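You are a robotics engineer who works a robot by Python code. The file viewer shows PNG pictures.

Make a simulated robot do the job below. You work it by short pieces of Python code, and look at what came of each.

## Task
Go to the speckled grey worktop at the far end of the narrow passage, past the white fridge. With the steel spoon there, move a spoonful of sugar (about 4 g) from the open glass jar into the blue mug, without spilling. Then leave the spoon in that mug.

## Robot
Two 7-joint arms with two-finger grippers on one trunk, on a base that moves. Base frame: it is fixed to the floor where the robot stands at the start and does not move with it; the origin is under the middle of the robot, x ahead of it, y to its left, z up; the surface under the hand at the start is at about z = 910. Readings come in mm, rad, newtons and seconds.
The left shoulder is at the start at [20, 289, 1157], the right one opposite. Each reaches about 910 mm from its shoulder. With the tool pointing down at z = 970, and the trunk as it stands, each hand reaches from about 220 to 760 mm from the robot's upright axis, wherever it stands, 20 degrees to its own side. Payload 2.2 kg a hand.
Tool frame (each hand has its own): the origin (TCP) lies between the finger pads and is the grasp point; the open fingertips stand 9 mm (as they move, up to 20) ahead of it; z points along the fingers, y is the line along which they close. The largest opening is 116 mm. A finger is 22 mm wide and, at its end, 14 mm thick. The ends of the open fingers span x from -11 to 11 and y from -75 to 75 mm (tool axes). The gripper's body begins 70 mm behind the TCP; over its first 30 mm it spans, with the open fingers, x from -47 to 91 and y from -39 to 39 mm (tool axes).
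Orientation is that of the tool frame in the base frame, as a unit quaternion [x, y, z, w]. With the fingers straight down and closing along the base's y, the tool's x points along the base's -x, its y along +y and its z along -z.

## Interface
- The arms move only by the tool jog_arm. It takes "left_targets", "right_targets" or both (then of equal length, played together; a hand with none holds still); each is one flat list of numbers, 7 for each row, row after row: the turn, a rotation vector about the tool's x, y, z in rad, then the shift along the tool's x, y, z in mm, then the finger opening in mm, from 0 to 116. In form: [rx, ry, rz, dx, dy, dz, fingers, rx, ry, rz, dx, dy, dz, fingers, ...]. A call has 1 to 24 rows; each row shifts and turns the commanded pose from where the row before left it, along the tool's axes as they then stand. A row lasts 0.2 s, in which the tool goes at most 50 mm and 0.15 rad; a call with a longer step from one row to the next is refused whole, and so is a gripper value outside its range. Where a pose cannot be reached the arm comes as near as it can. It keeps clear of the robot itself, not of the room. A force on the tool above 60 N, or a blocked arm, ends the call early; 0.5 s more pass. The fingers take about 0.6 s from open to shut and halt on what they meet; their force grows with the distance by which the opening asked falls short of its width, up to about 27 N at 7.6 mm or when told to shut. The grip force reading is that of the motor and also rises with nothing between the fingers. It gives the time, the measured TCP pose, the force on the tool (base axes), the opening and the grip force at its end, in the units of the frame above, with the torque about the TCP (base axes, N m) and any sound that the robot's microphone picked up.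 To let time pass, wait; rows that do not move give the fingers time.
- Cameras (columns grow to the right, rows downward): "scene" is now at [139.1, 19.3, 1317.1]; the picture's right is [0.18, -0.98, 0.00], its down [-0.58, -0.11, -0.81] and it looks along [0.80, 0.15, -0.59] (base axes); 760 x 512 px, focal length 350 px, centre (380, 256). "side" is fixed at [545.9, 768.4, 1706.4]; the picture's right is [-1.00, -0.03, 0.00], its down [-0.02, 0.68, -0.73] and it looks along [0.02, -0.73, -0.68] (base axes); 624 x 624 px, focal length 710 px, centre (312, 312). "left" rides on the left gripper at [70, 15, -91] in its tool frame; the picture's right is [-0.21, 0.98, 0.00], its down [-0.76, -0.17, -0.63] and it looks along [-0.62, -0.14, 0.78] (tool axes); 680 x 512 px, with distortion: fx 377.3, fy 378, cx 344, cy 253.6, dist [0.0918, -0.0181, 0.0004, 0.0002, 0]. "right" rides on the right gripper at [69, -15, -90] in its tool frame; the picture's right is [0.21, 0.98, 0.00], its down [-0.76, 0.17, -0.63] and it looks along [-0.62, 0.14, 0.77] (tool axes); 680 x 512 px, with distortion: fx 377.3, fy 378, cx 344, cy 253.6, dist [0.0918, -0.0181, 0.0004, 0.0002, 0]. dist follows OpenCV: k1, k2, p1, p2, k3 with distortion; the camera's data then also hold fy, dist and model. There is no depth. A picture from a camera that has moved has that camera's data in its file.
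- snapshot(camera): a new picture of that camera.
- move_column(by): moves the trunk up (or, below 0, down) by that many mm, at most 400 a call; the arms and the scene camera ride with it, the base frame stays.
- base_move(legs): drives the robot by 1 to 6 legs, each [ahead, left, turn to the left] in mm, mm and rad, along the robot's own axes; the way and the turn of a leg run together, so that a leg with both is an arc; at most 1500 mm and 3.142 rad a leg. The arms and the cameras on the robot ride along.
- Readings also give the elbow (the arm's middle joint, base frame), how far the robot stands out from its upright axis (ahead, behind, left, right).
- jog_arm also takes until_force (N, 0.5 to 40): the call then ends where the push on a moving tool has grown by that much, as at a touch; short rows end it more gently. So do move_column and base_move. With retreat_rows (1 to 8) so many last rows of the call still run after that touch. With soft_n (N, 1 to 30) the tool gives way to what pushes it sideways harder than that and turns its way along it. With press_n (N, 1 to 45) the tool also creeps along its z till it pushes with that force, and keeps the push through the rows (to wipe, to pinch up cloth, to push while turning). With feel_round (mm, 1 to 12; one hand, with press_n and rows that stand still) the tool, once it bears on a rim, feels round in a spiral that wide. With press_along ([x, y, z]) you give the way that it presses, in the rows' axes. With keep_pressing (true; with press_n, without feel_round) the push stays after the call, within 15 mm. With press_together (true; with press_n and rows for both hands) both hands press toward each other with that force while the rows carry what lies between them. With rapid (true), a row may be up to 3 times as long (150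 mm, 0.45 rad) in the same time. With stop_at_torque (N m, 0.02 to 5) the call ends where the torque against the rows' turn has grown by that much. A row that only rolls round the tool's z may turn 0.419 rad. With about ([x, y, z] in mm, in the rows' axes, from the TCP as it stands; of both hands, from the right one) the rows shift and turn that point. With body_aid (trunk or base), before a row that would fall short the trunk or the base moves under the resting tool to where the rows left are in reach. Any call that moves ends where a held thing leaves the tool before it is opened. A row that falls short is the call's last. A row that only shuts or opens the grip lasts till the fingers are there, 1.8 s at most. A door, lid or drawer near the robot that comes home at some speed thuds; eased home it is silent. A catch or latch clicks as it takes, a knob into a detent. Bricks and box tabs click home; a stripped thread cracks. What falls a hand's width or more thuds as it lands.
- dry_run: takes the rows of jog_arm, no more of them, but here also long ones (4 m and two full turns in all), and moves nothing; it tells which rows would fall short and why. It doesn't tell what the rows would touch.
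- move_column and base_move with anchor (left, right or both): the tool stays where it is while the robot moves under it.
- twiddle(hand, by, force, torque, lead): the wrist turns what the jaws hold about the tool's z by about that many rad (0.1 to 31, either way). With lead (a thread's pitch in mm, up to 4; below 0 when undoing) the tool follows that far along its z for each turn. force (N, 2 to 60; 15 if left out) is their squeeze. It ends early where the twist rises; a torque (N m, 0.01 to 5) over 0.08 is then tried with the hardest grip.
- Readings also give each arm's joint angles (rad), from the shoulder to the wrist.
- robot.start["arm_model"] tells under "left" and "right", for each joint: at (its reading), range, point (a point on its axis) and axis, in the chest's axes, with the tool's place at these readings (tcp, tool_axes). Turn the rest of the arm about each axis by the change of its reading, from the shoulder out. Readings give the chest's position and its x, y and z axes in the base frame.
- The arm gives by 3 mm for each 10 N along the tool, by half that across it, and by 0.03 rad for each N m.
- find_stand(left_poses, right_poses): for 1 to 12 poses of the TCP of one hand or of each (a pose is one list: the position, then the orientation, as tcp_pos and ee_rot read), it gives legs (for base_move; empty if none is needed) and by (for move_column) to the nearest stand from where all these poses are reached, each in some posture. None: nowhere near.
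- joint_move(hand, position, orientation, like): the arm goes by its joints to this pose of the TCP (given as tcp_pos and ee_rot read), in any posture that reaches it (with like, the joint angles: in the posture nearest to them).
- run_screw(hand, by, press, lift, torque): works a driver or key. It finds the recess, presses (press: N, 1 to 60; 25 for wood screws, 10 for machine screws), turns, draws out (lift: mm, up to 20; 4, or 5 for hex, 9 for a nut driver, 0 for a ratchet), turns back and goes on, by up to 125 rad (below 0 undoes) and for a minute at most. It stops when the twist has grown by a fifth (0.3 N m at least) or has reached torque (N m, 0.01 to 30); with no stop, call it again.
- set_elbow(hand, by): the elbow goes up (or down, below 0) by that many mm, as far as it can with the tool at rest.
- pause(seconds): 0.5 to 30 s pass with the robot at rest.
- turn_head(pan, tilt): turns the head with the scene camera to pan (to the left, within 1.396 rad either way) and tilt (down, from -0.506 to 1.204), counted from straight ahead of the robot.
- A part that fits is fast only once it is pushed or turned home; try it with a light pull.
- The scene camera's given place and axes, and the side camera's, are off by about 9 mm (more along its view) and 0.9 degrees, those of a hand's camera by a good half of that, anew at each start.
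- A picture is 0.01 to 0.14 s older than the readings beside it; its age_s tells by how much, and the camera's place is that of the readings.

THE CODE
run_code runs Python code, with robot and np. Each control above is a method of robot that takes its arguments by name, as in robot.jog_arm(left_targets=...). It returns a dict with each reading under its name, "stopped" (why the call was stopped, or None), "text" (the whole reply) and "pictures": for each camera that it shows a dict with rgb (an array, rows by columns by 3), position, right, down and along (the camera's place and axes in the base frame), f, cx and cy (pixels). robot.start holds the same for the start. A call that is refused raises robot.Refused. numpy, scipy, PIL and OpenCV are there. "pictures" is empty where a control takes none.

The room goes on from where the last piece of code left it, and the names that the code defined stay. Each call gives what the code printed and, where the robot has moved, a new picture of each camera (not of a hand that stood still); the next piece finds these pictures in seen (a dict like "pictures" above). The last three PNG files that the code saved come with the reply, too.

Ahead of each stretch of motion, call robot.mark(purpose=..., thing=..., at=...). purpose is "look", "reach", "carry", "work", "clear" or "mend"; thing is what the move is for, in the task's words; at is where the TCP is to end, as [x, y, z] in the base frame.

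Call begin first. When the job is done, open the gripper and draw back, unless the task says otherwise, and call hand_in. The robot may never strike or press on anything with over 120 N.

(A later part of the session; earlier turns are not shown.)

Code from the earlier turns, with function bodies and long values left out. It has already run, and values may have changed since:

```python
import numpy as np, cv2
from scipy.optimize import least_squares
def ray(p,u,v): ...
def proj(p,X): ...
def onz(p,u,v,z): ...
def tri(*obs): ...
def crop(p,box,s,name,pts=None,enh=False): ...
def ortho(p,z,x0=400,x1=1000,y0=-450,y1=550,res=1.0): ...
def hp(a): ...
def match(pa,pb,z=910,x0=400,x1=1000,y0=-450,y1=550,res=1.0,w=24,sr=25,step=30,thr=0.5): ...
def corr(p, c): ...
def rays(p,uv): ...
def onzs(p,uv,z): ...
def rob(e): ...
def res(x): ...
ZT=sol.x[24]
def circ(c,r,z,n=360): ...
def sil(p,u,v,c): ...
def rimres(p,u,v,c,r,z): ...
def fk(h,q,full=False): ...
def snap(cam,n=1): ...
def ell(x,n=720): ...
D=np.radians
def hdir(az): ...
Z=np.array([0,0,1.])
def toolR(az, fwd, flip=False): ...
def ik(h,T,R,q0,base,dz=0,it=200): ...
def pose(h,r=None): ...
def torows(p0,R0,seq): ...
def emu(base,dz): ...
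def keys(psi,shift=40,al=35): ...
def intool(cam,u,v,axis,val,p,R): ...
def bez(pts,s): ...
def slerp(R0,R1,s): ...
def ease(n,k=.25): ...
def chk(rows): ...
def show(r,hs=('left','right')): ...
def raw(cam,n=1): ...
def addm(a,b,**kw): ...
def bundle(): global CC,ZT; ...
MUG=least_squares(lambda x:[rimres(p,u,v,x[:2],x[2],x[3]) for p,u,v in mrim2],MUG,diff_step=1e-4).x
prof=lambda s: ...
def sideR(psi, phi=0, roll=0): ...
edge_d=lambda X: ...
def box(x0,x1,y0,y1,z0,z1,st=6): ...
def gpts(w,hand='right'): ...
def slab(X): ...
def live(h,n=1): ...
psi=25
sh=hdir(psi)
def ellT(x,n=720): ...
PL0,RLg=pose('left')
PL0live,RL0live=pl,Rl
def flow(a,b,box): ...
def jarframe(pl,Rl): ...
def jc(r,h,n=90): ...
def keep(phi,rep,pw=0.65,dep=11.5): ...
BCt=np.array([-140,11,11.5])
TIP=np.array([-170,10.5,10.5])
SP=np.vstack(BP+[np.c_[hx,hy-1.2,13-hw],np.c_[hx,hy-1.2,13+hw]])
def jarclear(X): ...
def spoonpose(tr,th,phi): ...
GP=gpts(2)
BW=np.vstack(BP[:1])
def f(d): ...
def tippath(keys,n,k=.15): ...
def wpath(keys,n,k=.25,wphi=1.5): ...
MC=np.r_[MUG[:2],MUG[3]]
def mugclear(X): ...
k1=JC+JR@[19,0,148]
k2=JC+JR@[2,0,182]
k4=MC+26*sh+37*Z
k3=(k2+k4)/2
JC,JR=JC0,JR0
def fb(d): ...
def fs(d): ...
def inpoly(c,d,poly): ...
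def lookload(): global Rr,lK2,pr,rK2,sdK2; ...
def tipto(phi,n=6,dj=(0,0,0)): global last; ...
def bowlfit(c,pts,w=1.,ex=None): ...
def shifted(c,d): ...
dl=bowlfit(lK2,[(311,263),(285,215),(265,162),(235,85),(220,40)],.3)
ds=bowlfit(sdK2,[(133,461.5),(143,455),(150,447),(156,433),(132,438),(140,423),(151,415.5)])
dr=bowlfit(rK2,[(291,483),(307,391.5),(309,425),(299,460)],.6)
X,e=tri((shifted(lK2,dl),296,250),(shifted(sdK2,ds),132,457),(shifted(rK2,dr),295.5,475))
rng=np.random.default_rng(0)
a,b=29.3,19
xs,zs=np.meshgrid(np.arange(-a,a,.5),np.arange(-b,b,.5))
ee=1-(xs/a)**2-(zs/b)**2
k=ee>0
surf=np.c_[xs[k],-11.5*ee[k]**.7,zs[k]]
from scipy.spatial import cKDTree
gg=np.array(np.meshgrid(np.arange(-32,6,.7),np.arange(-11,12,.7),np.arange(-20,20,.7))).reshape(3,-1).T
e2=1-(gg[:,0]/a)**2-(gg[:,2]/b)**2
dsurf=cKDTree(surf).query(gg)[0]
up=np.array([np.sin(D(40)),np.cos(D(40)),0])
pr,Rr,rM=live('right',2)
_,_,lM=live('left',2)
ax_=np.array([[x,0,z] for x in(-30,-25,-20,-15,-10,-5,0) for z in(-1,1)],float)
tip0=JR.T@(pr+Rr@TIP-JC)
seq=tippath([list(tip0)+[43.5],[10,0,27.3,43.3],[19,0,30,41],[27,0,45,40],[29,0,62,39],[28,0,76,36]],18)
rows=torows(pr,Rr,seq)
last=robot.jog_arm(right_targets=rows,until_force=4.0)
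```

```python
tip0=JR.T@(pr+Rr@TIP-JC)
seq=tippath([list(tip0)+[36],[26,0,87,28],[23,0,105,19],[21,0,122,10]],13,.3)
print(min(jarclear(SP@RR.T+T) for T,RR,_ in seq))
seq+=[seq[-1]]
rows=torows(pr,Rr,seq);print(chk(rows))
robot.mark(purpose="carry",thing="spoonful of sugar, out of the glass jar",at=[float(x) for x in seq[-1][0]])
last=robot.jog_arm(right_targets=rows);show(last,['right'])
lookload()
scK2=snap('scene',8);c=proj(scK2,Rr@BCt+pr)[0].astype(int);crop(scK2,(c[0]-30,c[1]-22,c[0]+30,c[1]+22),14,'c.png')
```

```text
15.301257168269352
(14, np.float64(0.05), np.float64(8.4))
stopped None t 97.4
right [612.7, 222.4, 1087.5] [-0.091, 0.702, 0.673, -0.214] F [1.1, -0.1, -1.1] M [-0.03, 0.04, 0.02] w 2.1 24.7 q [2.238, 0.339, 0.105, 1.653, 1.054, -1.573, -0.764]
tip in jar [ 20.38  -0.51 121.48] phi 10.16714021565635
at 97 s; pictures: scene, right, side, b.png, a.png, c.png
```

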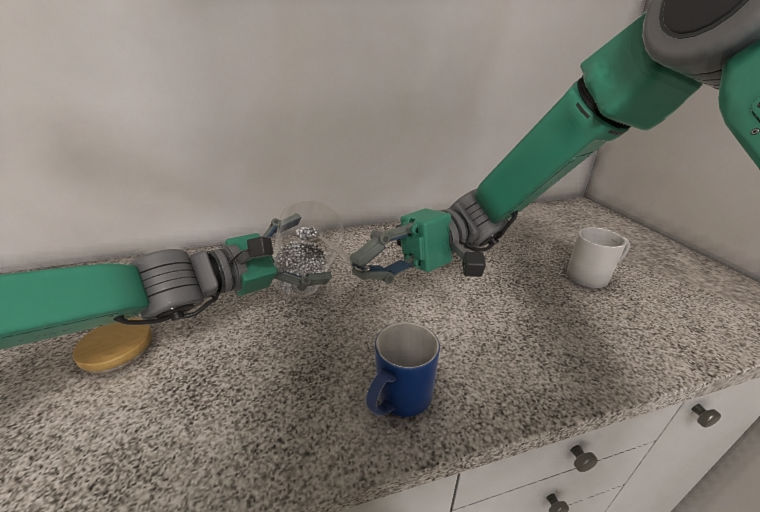

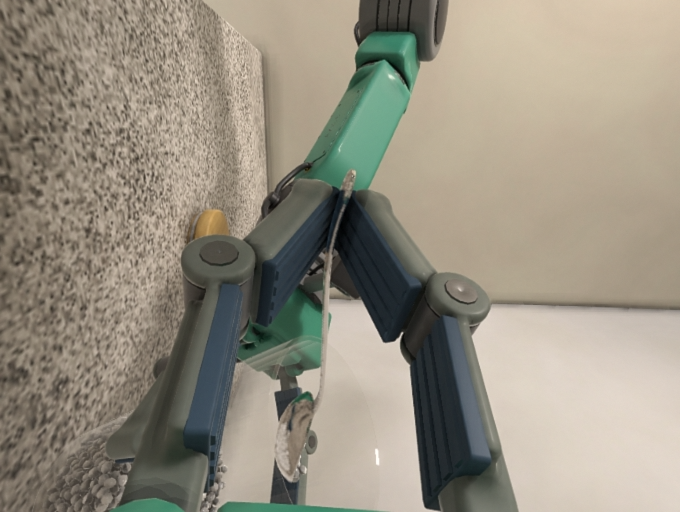

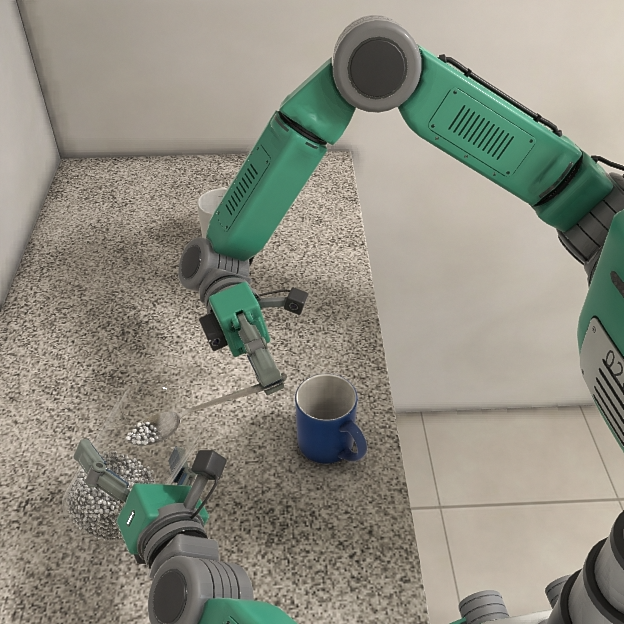

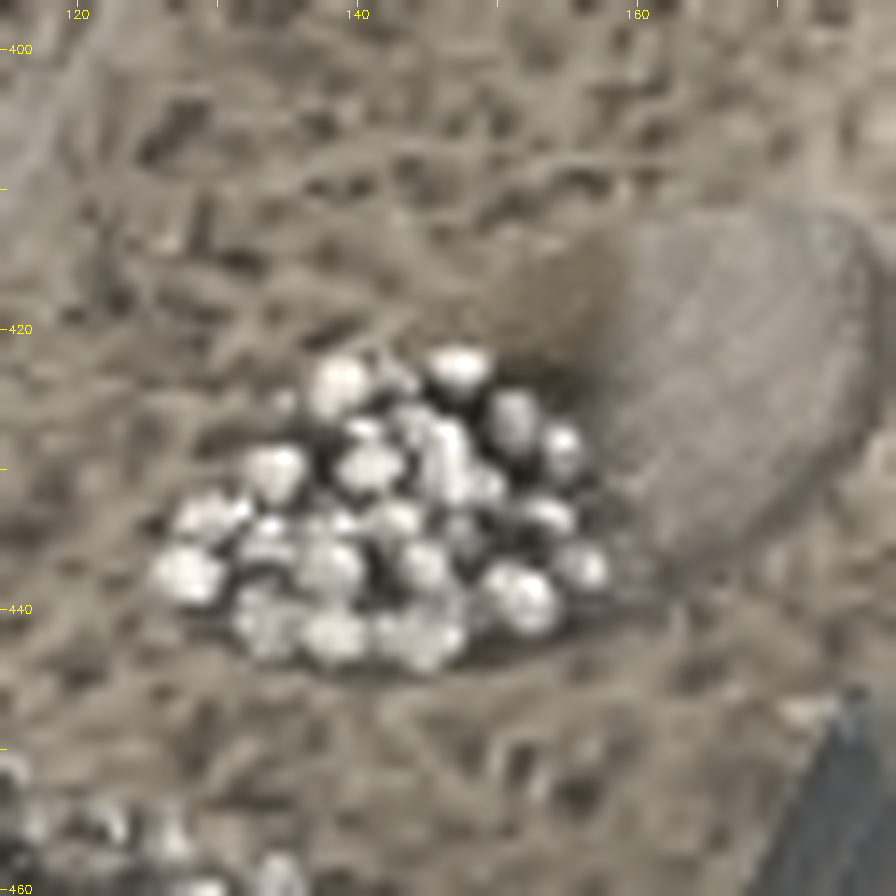

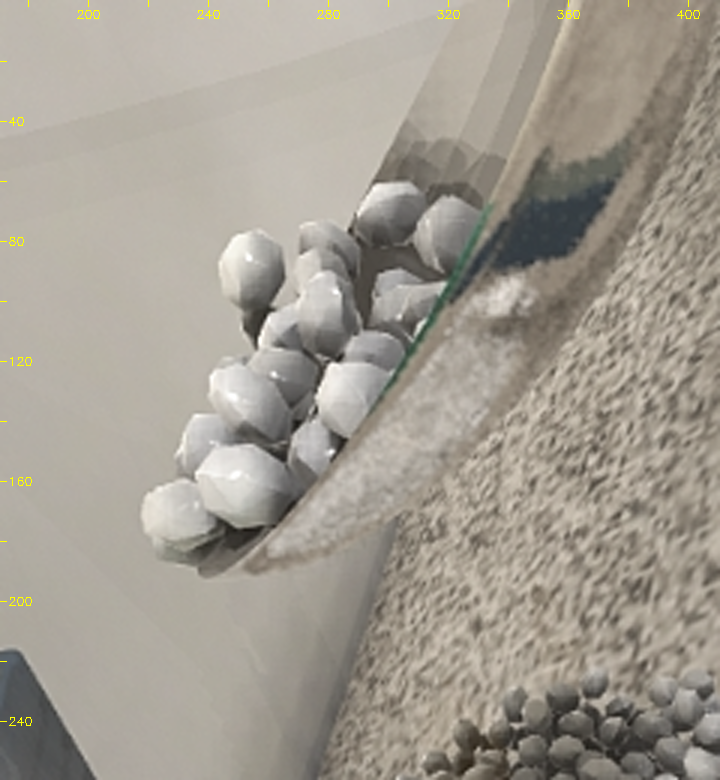

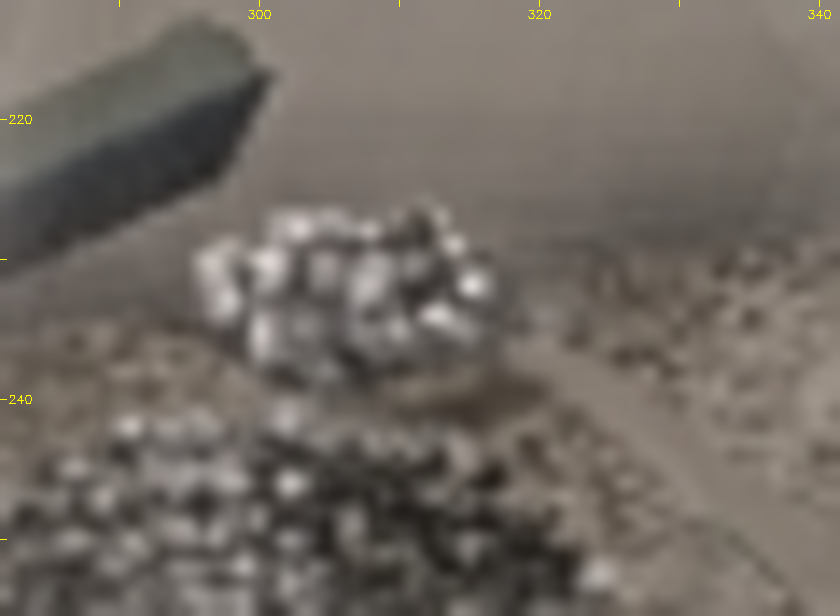

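```python
pl,Rl,_=live('left');pr,Rr,_=live('right')
t0=pr+Rr@TIP
seqR=wpath([list(t0)+[10.2],list(k1)+[2],list(k2)+[-4],list(k3)+[-4],list(k4)+[-4]],24)
TLend=PL0live+7*Z
seqL=[(pl,Rl,70)]*12+[(pl+(TLend-pl)*np.array([s,s,s**4]),slerp(Rl,RL0live,s),70) for s in ease(12,.3)]
print(min(jarclear(SP@RR.T+T) for T,RR,_ in seqR[:13]),min(min(mugclear(SP@RR.T+T),mugclear(GP[::3]@RR.T+T)) for T,RR,_ in seqR))
rowsR=torows(pr,Rr,seqR);rowsL=torows(pl,Rl,seqL);print(chk(rowsR),chk(rowsL))
d=robot.dry_run(left_targets=rowsL,right_targets=rowsR);print(d['text'])
if 'every row' in d['text']:
    robot.mark(purpose="carry",thing="spoonful of sugar to the blue mug; glass jar back upright",at=[float(x) for x in seqR[-1][0]])
    last=robot.jog_arm(left_targets=rowsL,right_targets=rowsR);show(last)
    pr,Rr,rN=live('right',2);pl,Rl,lN=live('left',2);print(pl-PL0live,pr+Rr@TIP)
    sdN=snap('side',8);scN=snap('scene',6)
    crop(sdN,(280,350,380,440),10,'a.png',proj(sdN,np.vstack([circ(MUG,MUG[2],MUG[3],40)])))
    crop(scN,(360,280,480,400),8,'b.png')
    crop(rN,(120,300,420,512),3,'c.png',proj(rN,circ(MUG,40,MUG[3],60)))
```

```text
18.40885358191982 28.21575500274033
(24, np.float64(0.047), np.float64(13.5)) (24, np.float64(0.067), np.float64(4.7))
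every row is in reach
stopped None t 102.6
left [778.7, 303.9, 1008.1] [0.643, -0.415, 0.541, 0.349] F [0.9, -0.1, -6.7] M [0.0, -0.02, 0.03] w 99.5 24.5 q [1.716, 0.016, 0.855, 0.995, 0.984, -0.625, 0.956]
right [422.7, 119.5, 1022.9] [-0.175, 0.671, 0.708, -0.134] F [-0.1, -0.2, -0.9] M [-0.03, 0.08, 0.01] w 2.1 24.7 q [2.347, 0.602, -0.162, 2.238, 0.764, -1.393, -1.457]
[ 1.63 -2.02  6.7 ] [ 570.29  198.05 1042.97]
at 103 s; pictures: scene, right, left, side, a.png, b.png, c.png
```

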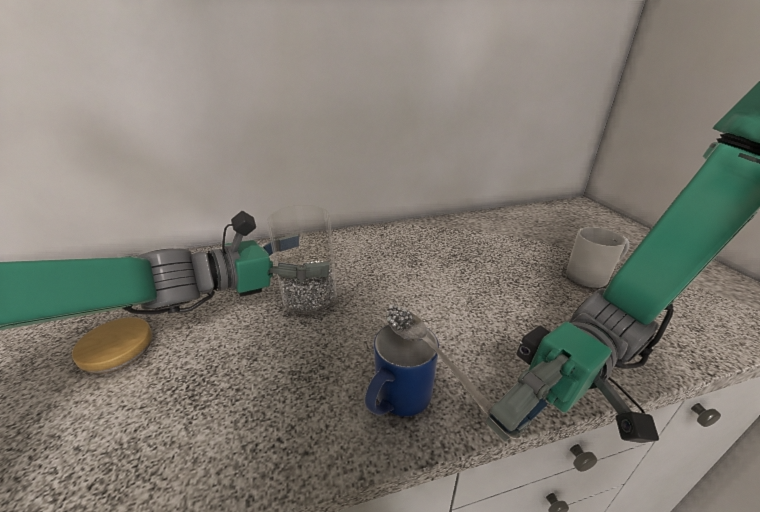

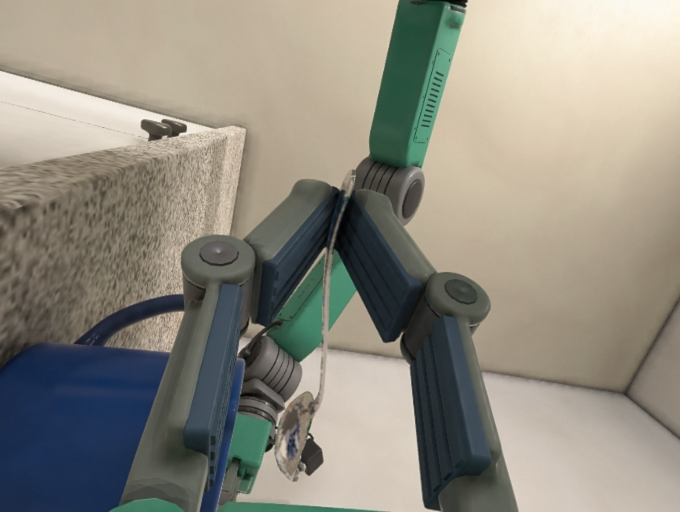

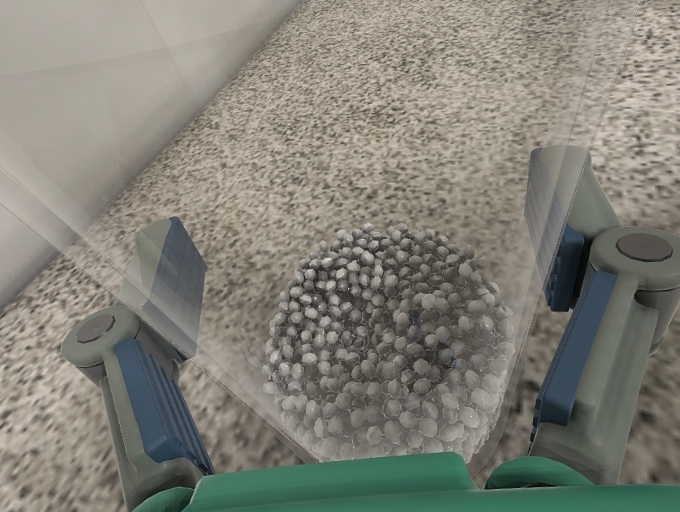

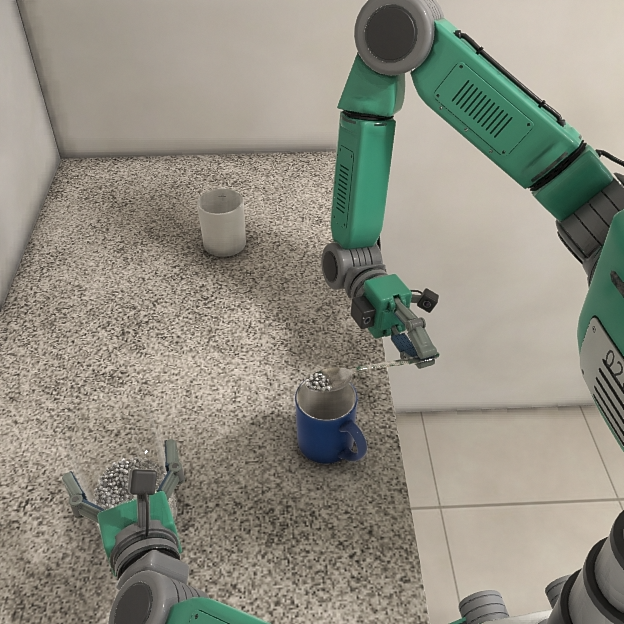

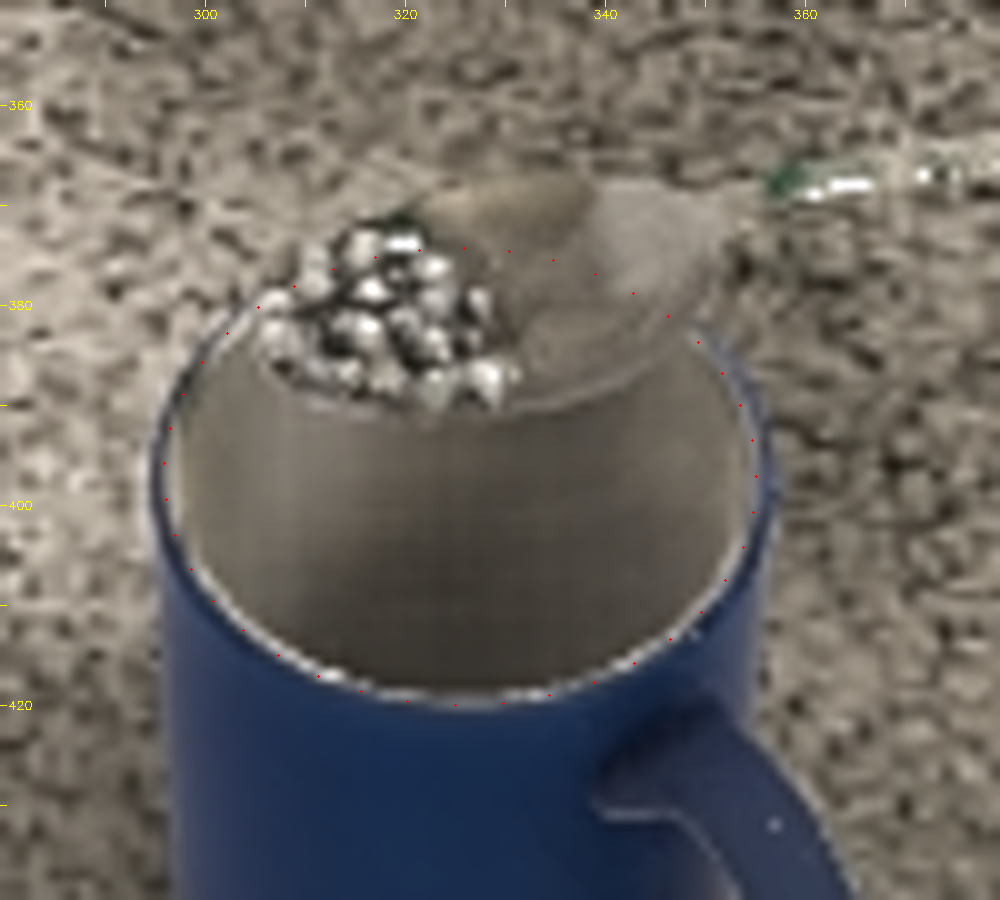

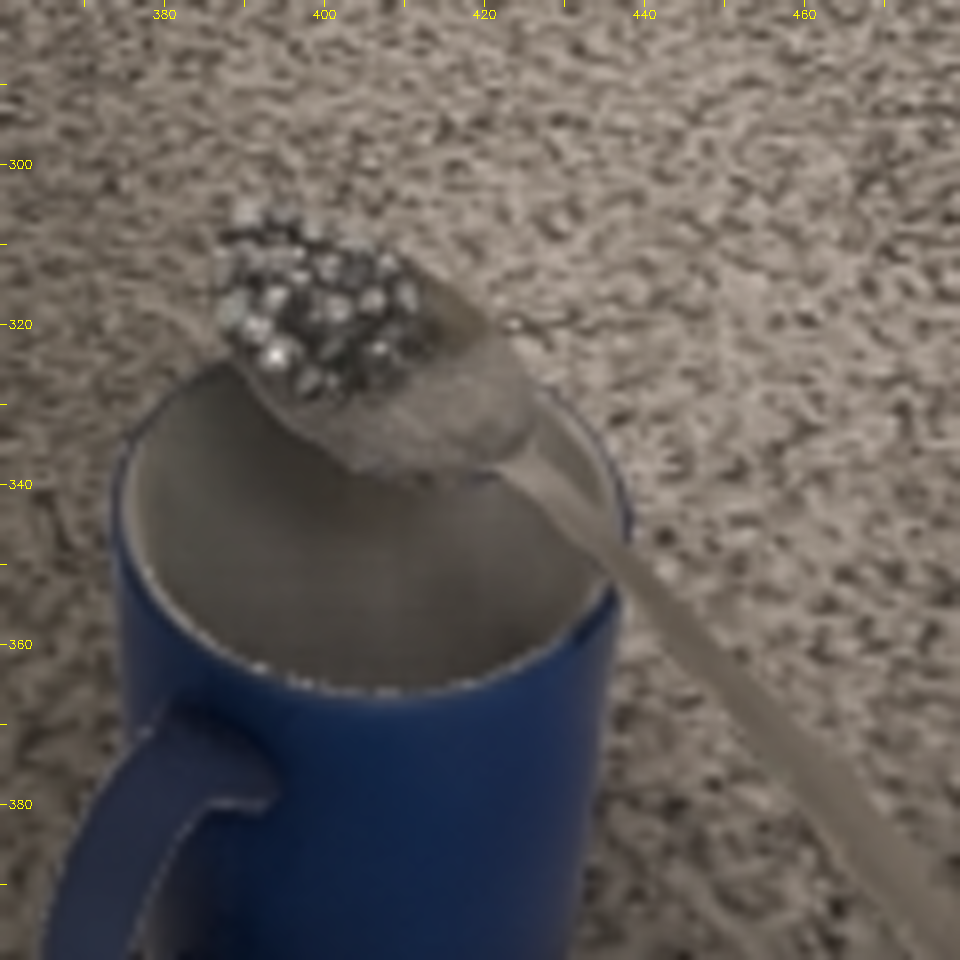

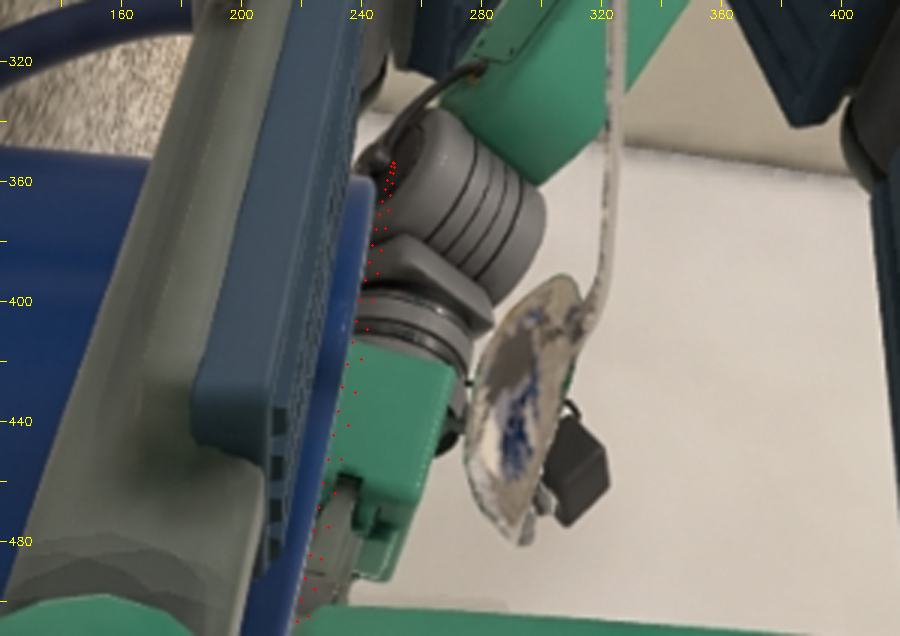

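```python
seq=[(pl+np.array([-1.2*min(1,k/3),1.5*min(1,k/3),-z]),RL0live,70) for k,z in enumerate([1.5,3.5,5,6.2,7.2,8.2,9.2,10.2,11.2],1)]
robot.mark(purpose="carry",thing="open glass jar, back onto its place",at=[float(x) for x in PL0])
last=robot.jog_arm(left_targets=torows(pl,Rl,seq),until_force=6.0);show(last,['left'])
pl,Rl,lO=live('left');print(pl-PL0live,flow(lN,lO,(290,260,480,430)))
```

```text
stopped stopped in row 8 (left hand): the force on the tool changed by as much as was asked; the commanded pose now lies on the row's line, as far along as the tool got t 105.0
left [778.7, 305.1, 1001.8] [0.645, -0.411, 0.544, 0.345] F [-0.7, 0.7, -3.3] M [0.03, -0.11, 0.01] w 99.5 24.2 q [1.705, 0.024, 0.864, 1.005, 0.991, -0.609, 0.932]
[0.99 1.09 0.25] ((0.03463980142274181, -0.07284535742418541), 0.9702876169924383)
at 105 s; pictures: scene, left, side
```

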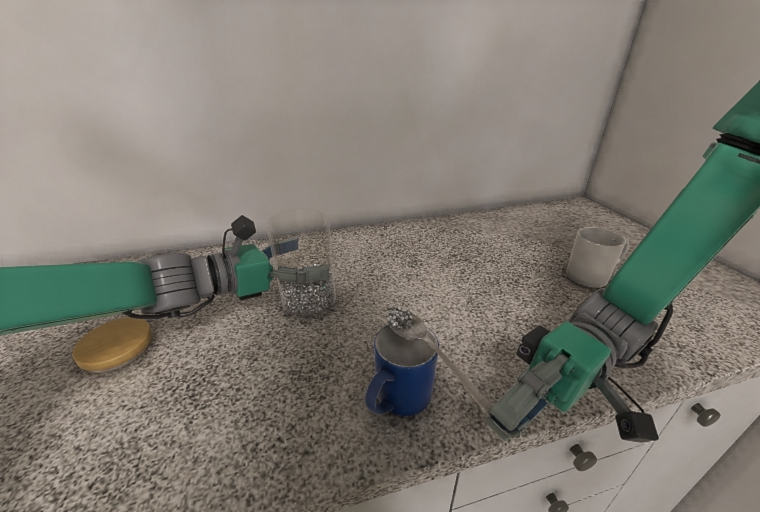

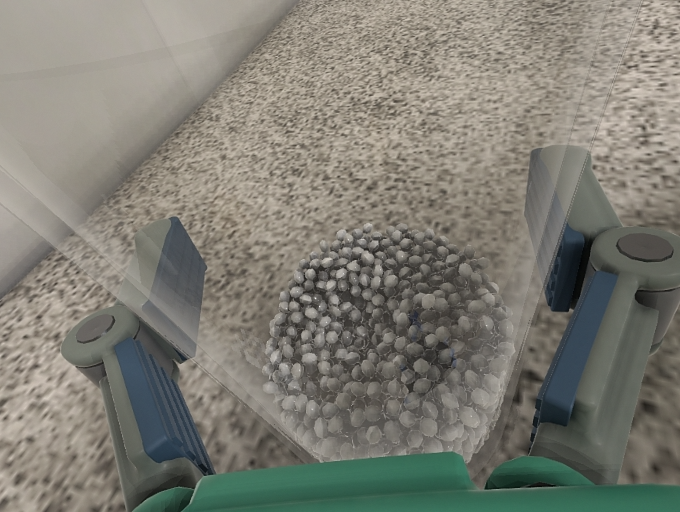

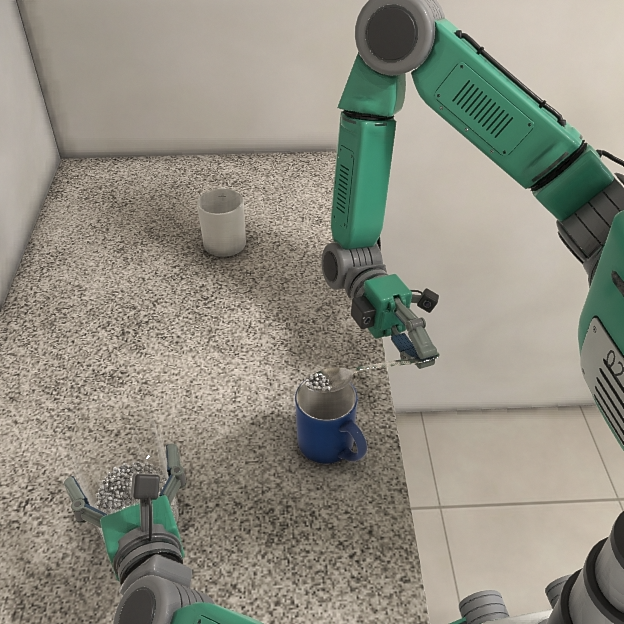

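```python
z_=Rl[:,2];endL=pl-135*z_+45*Z
seq=[(pl-0.5*Z,Rl,102),(pl-0.5*Z,Rl,116),(pl-0.5*Z,Rl,116),(pl-0.5*Z,Rl,116)]+[(bez([pl,pl-100*z_,endL],s),Rl,116) for s in ease(10,.35)]
rows=torows(pl,Rl,seq);print(chk(rows));d=robot.dry_run(left_targets=rows);print(d['text'])
robot.mark(purpose="clear",thing="open glass jar",at=[float(x) for x in endL])
last=robot.jog_arm(left_targets=rows);show(last)
pr,Rr,rN=live('right',2);sdN=snap('side',6);scN=snap('scene',6)
crop(sdN,(285,350,375,430),10,'a.png',proj(sdN,np.vstack([circ(MUG,MUG[2],MUG[3],40),BW@Rr.T+pr])))
crop(scN,(365,290,455,375),10,'b.png',proj(scN,np.vstack([circ(MUG,MUG[2],MUG[3],40),BW@Rr.T+pr])))
```

```text
(14, np.float64(0.0), np.float64(23.5))
every row is in reach
stopped None t 108.4
left [720.8, 426.5, 1070.9] [0.646, -0.412, 0.543, 0.344] F [-0.6, -0.3, 0.2] M [0.04, -0.01, 0.0] w 114.3 0.1 q [1.93, 0.363, 0.819, 1.403, 0.951, -0.625, 0.915]
right [422.4, 119.4, 1023.2] [-0.176, 0.671, 0.708, -0.135] F [0.5, 0.8, -0.7] M [-0.05, 0.01, 0.01] w 2.1 24.9 q [2.346, 0.604, -0.162, 2.232, 0.763, -1.396, -1.456]
at 108 s; pictures: scene, left, side, a.png, b.png
```

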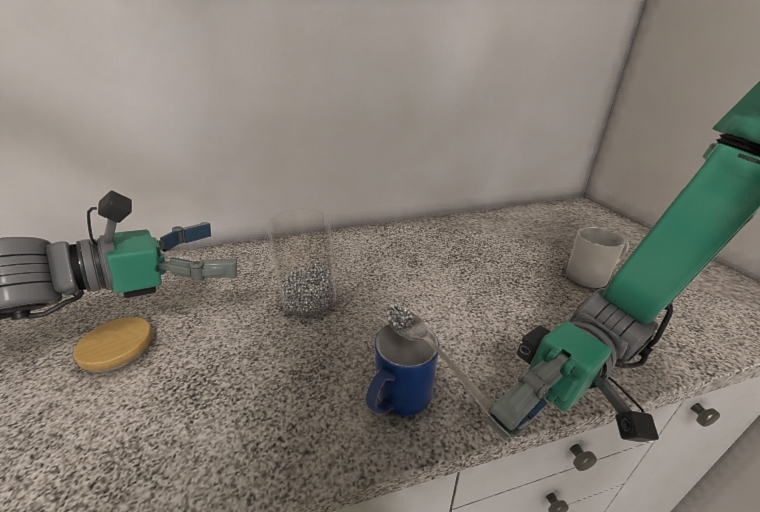

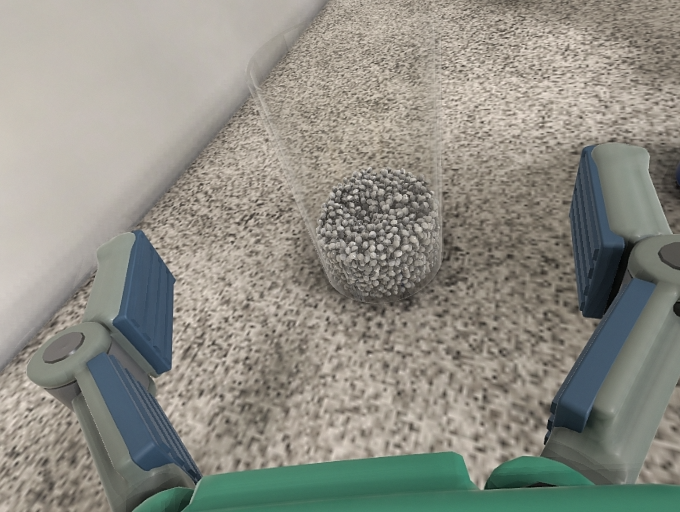

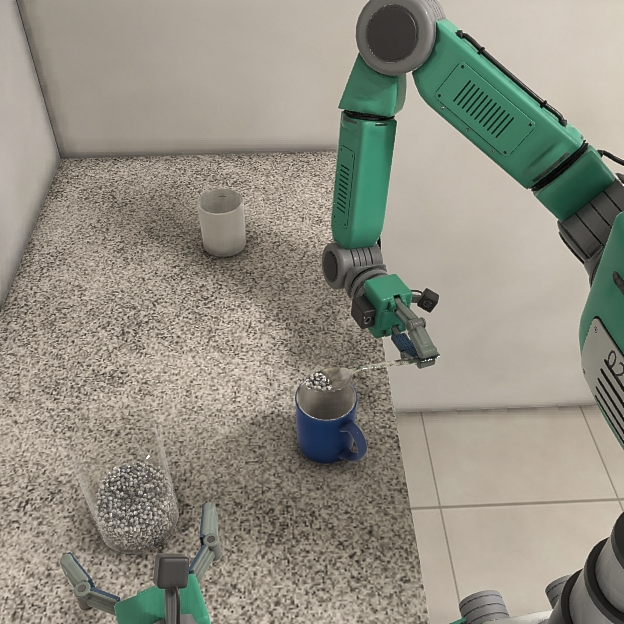

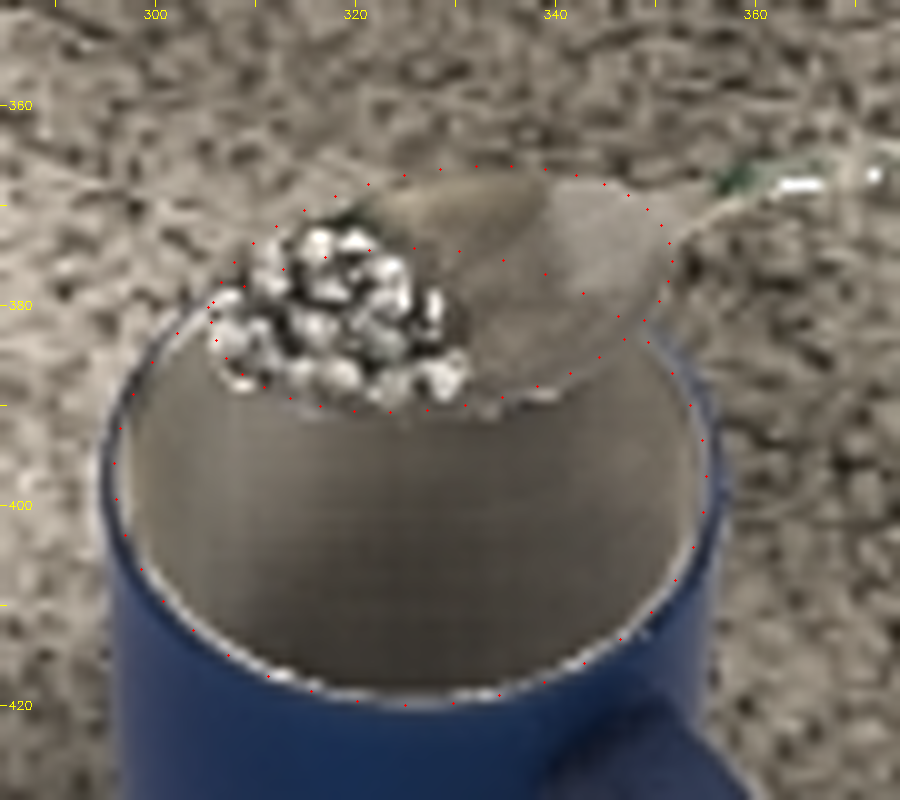

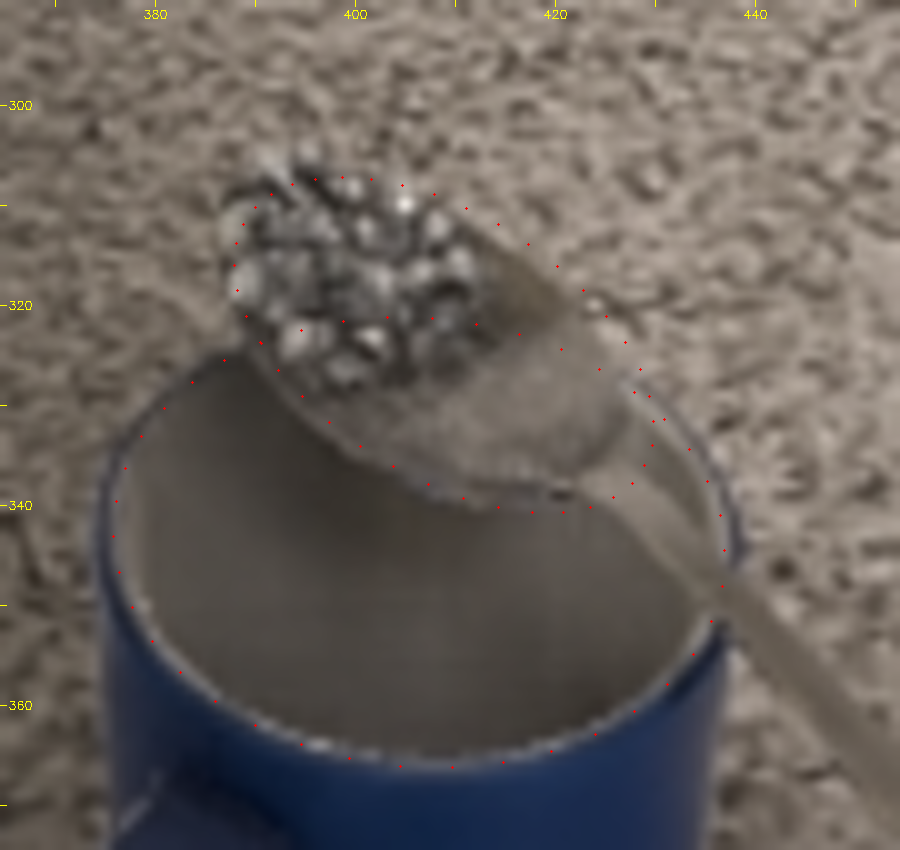

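```python
def mk(r,d,phi): return list(MC+r*sh+d*Z)+[phi]
t0=pr+Rr@TIP;print((t0-MC)@sh,(t0-MC)@hdir(psi+90),(t0-MC)[2])
seq=wpath([list(t0)+[-4],mk(22,16,14),mk(20,-6,31),mk(19,-30,46),mk(15,-52,58),mk(12,-64,66)],24,.18)
for T,RR,_ in seq:
    q=T+RR@TIP-MC;X=GP[::3]@RR.T+T
    print(round(q@sh),round(q[2]),round(np.degrees(np.arcsin(RR[2,0]))),'clear',round(mugclear(SP@RR.T+T),1),round(mugclear(X)),round(slab(X)))
rows=torows(pr,Rr,seq);print(chk(rows));print(robot.dry_run(right_targets=rows)['text'])
```

```text
26.43059958785565 0.3382687754777262 36.13218684870378
26 35 -3 clear 27.3 91 38
26 33 -1 clear 26.5 93 41
25 31 1 clear 25.4 95 46
24 27 5 clear 24.1 97 52
23 23 8 clear 22.6 100 60
22 18 12 clear 21.2 102 67
22 14 16 clear 19.6 103 74
21 9 20 clear 17.0 104 80
21 5 23 clear 15.2 105 85
20 0 27 clear 14.6 105 90
20 -5 30 clear 14.6 105 95
20 -10 34 clear 13.5 104 99
20 -15 37 clear 12.8 102 103
19 -20 40 clear 12.7 101 107
19 -26 43 clear 13.0 98 110
19 -31 47 clear 13.3 96 111
18 -36 50 clear 13.7 94 112
17 -42 52 clear 14.5 91 112
16 -48 55 clear 14.5 88 112
15 -53 59 clear 14.5 85 113
14 -57 61 clear 14.5 83 113
13 -61 64 clear 14.5 81 114
12 -63 65 clear 14.5 80 114
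12 -64 66 clear 14.5 79 114
(24, np.float64(0.066), np.float64(6.9))
every row is in reach
at 108 s; pictures: scene, side
```

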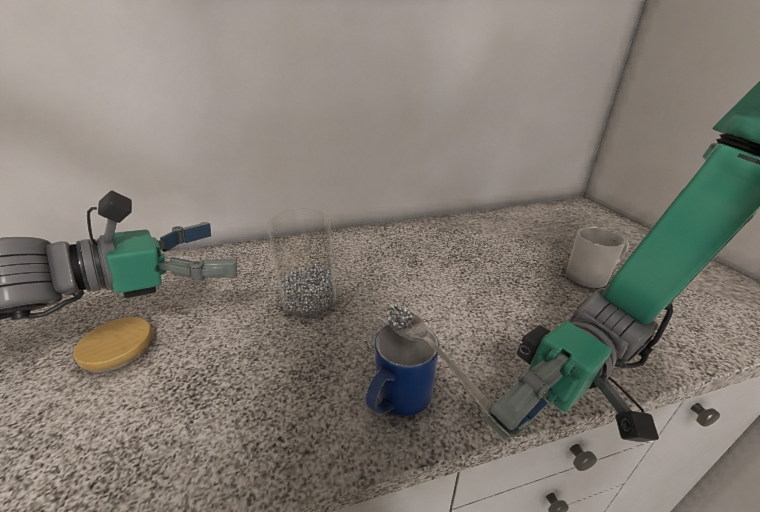

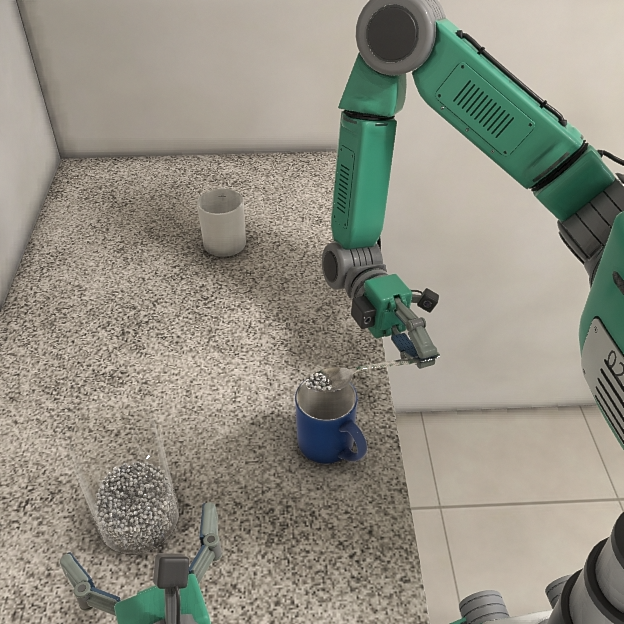

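```python
robot.mark(purpose="work",thing="tip the spoonful of sugar into the blue mug",at=[float(x) for x in seq[-1][0]])
last=robot.jog_arm(right_targets=rows);show(last,['right']);print([l for l in last['text'].split('\n') if 'sound' in l or 'heard' in l])
pr,Rr,rP=live('right',3);q=pr+Rr@TIP-MC;print(q@sh,q@hdir(psi+90),q[2])
sdP=snap('side',6);scP=snap('scene',6)
crop(rP,(200,300,420,512),4,'a.png',proj(rP,np.vstack([circ(MUG,35.3,MUG[3],60),circ(MUG,33,ZT+6,40)])))
crop(sdP,(285,350,375,430),10,'b.png');crop(scP,(365,290,455,375),10,'c.png')
```

```text
stopped None t 114.4
right [490.1, 152.2, 1094.5] [0.255, 0.653, 0.507, -0.501] F [-0.5, -0.4, -0.5] M [-0.01, 0.0, 0.02] w 2.1 25.3 q [2.452, 0.257, -0.236, 2.122, 1.044, -1.7, -0.152]
[]
11.75738552802904 1.9244905348508585 -62.921715770139485
at 114 s; pictures: scene, right, side, a.png, b.png, c.png
```

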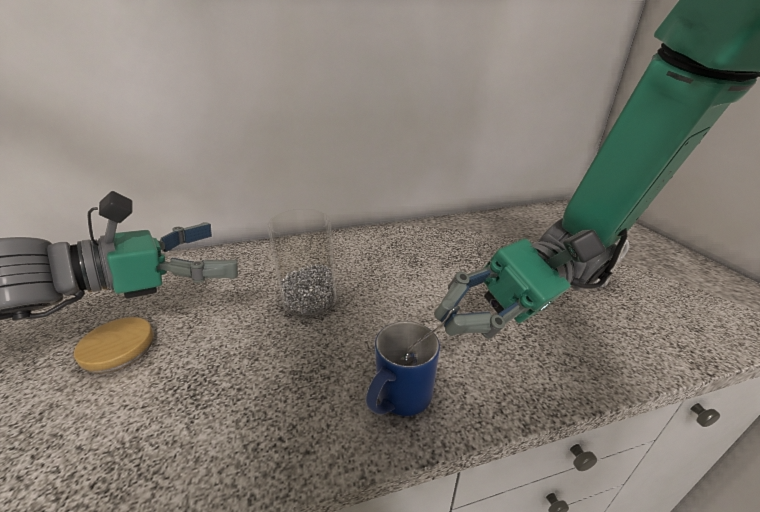

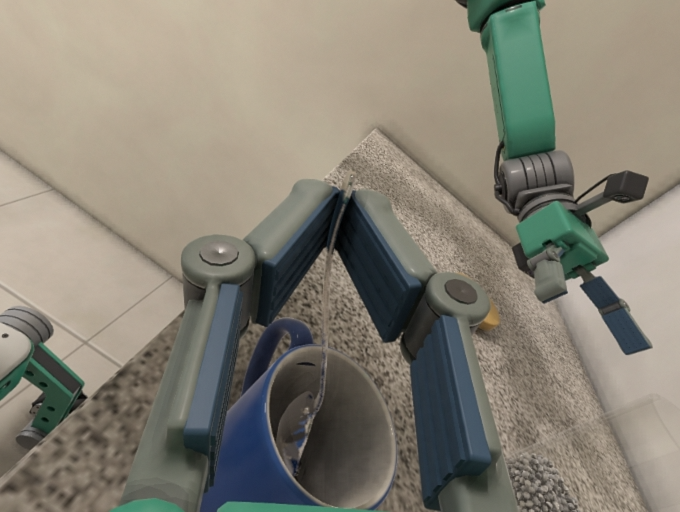

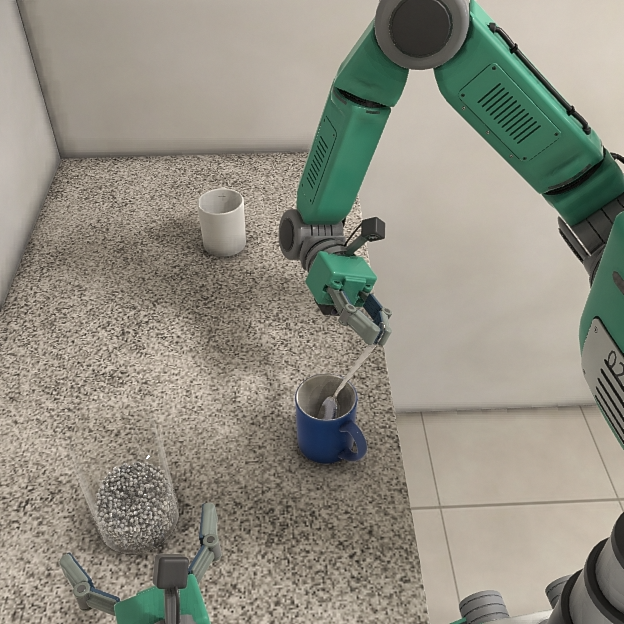

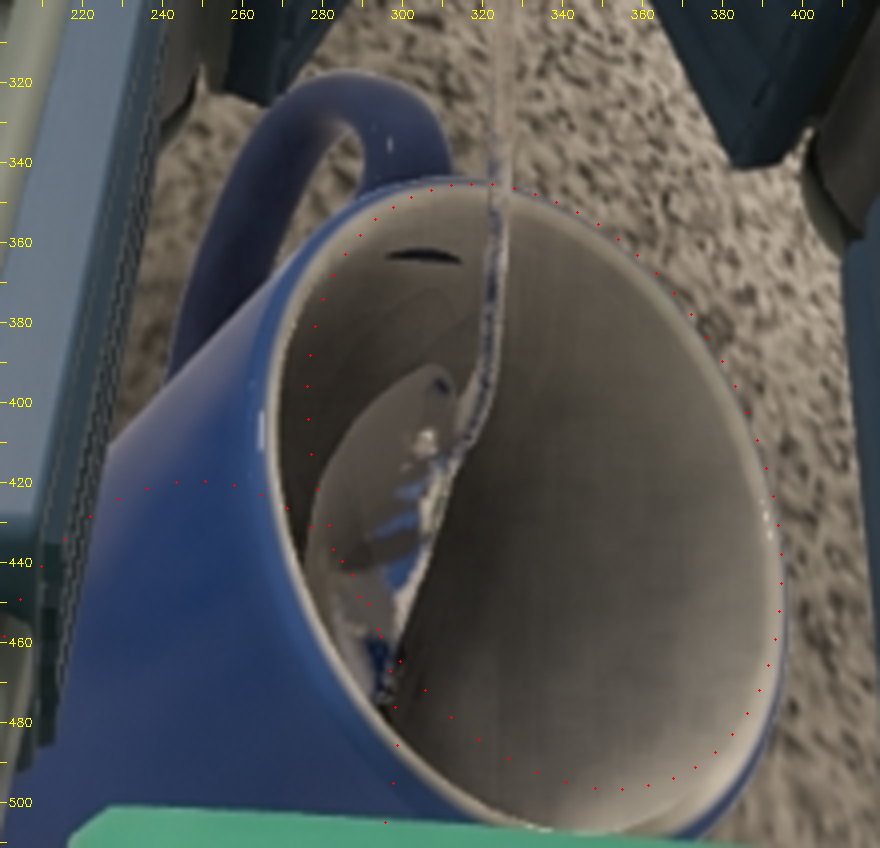

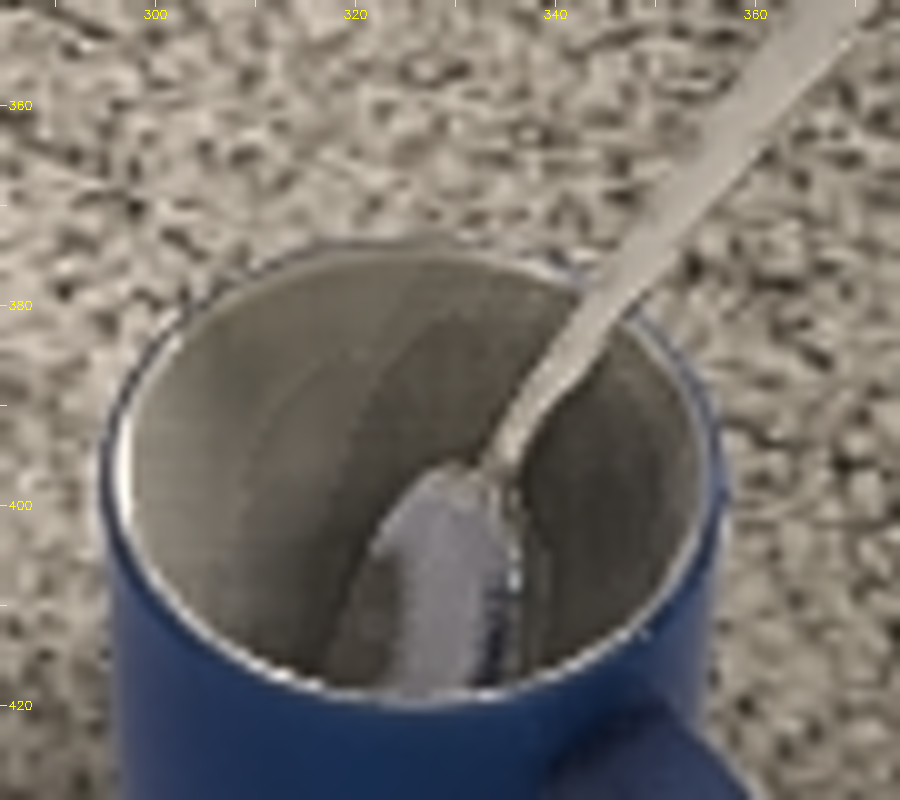

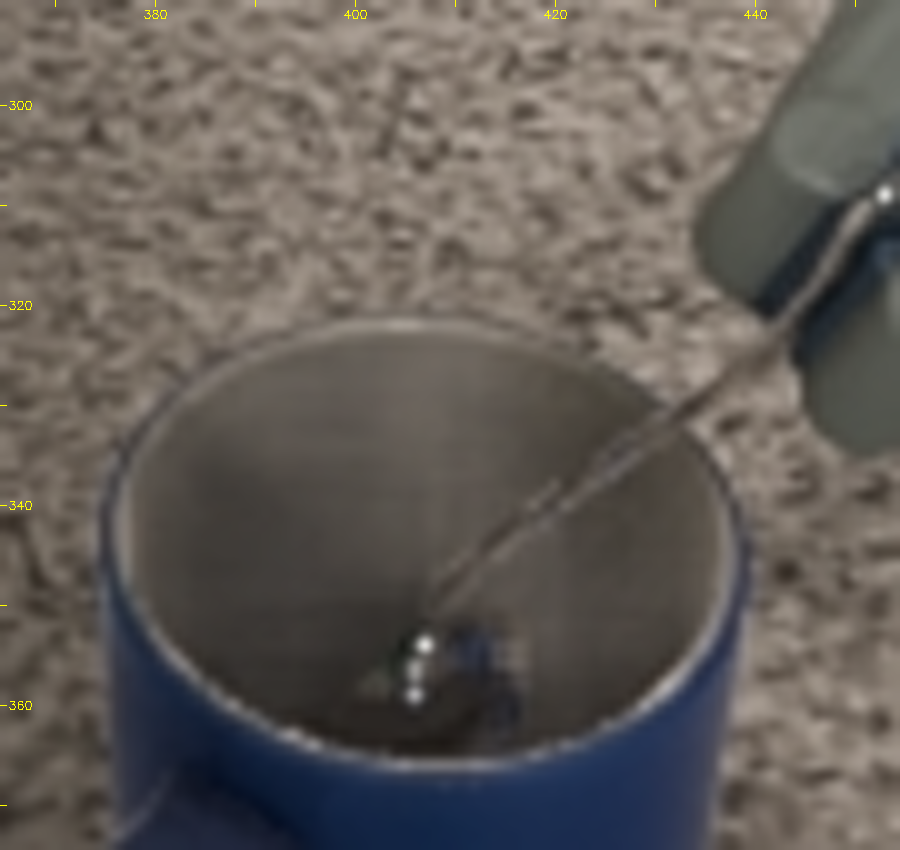

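```python
obs=[(269,410),(275,378),(290,353),(315,346),(345,354),(372,381),(388,420),(391,460),(380,490),(352,505),(318,498),(290,468),(275,438)]
s=least_squares(lambda d:[np.min(np.linalg.norm(proj(rP,circ(MUG,36,MUG[3],720)+d)-q,axis=1)) for q in obs]+list(d/2),[0,0,0.]);print(s.x,s.x@sh,s.x@hdir(psi+90),np.abs(s.fun).mean())
MC=np.r_[MUG[:2],MUG[3]]+s.x
t0=pr+Rr@TIP
seq=wpath([list(t0)+[66],mk(16,-76,62),mk(18,-85,60.5),mk(19,-94,61)],12,.2)
for T,RR,_ in seq:
    q=T+RR@TIP-MC;print(round(q@sh),round(q@hdir(psi+90)),round(q[2]),round(np.degrees(np.arcsin(RR[2,0]))),'clear',round(mugclear(SP@RR.T+T),1),round(mugclear(GP[::3]@RR.T+T)))
rows=torows(pr,Rr,seq);print(chk(rows))
robot.mark(purpose="carry",thing="steel spoon, to stand in the blue mug",at=[float(x) for x in seq[-3][0]])
last=robot.jog_arm(right_targets=rows,until_force=2.0);show(last,['right'])
pr,Rr,rQ=live('right',2);q=pr+Rr@TIP-MC;print(q@sh,q@hdir(psi+90),q[2],'tip over worktop',(pr+Rr@TIP)[2]-ZT,mugclear(SP@Rr.T+pr))
crop(rQ,(200,270,440,512),4,'a.png')
```

```text
[-1.37 -3.63  0.26] -2.775788872026406 -2.711375439741909 0.9276262328092406
15 4 -64 66 clear 10.1 78
15 3 -66 65 clear 11.2 76
15 2 -69 64 clear 12.5 73
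15 1 -72 63 clear 12.2 70
16 0 -75 62 clear 9.7 67
16 0 -78 62 clear 7.3 64
17 0 -81 61 clear 5.0 61
18 0 -84 61 clear 3.0 57
18 0 -87 61 clear 0.9 54
19 0 -91 61 clear 0.2 51
19 0 -93 61 clear -0.6 49
19 0 -94 61 clear -0.3 48
(12, np.float64(0.017), np.float64(4.9))
stopped stopped in row 12 (right hand): the force on the tool changed by as much as was asked; the commanded pose now lies on the row's line, as far along as the tool got t 117.2
right [484.7, 146.1, 1061.0] [0.223, 0.664, 0.53, -0.478] F [0.5, 0.3, 1.7] M [0.07, -0.07, -0.03] w 2.1 24.8 q [2.37, 0.316, -0.218, 2.115, 1.0, -1.646, -0.305]
20.287975252786214 0.16709198280758703 -88.32469504766118 tip over worktop 6.773296019348777 2.4574716243376815
at 117 s; pictures: scene, right, side, a.png
```

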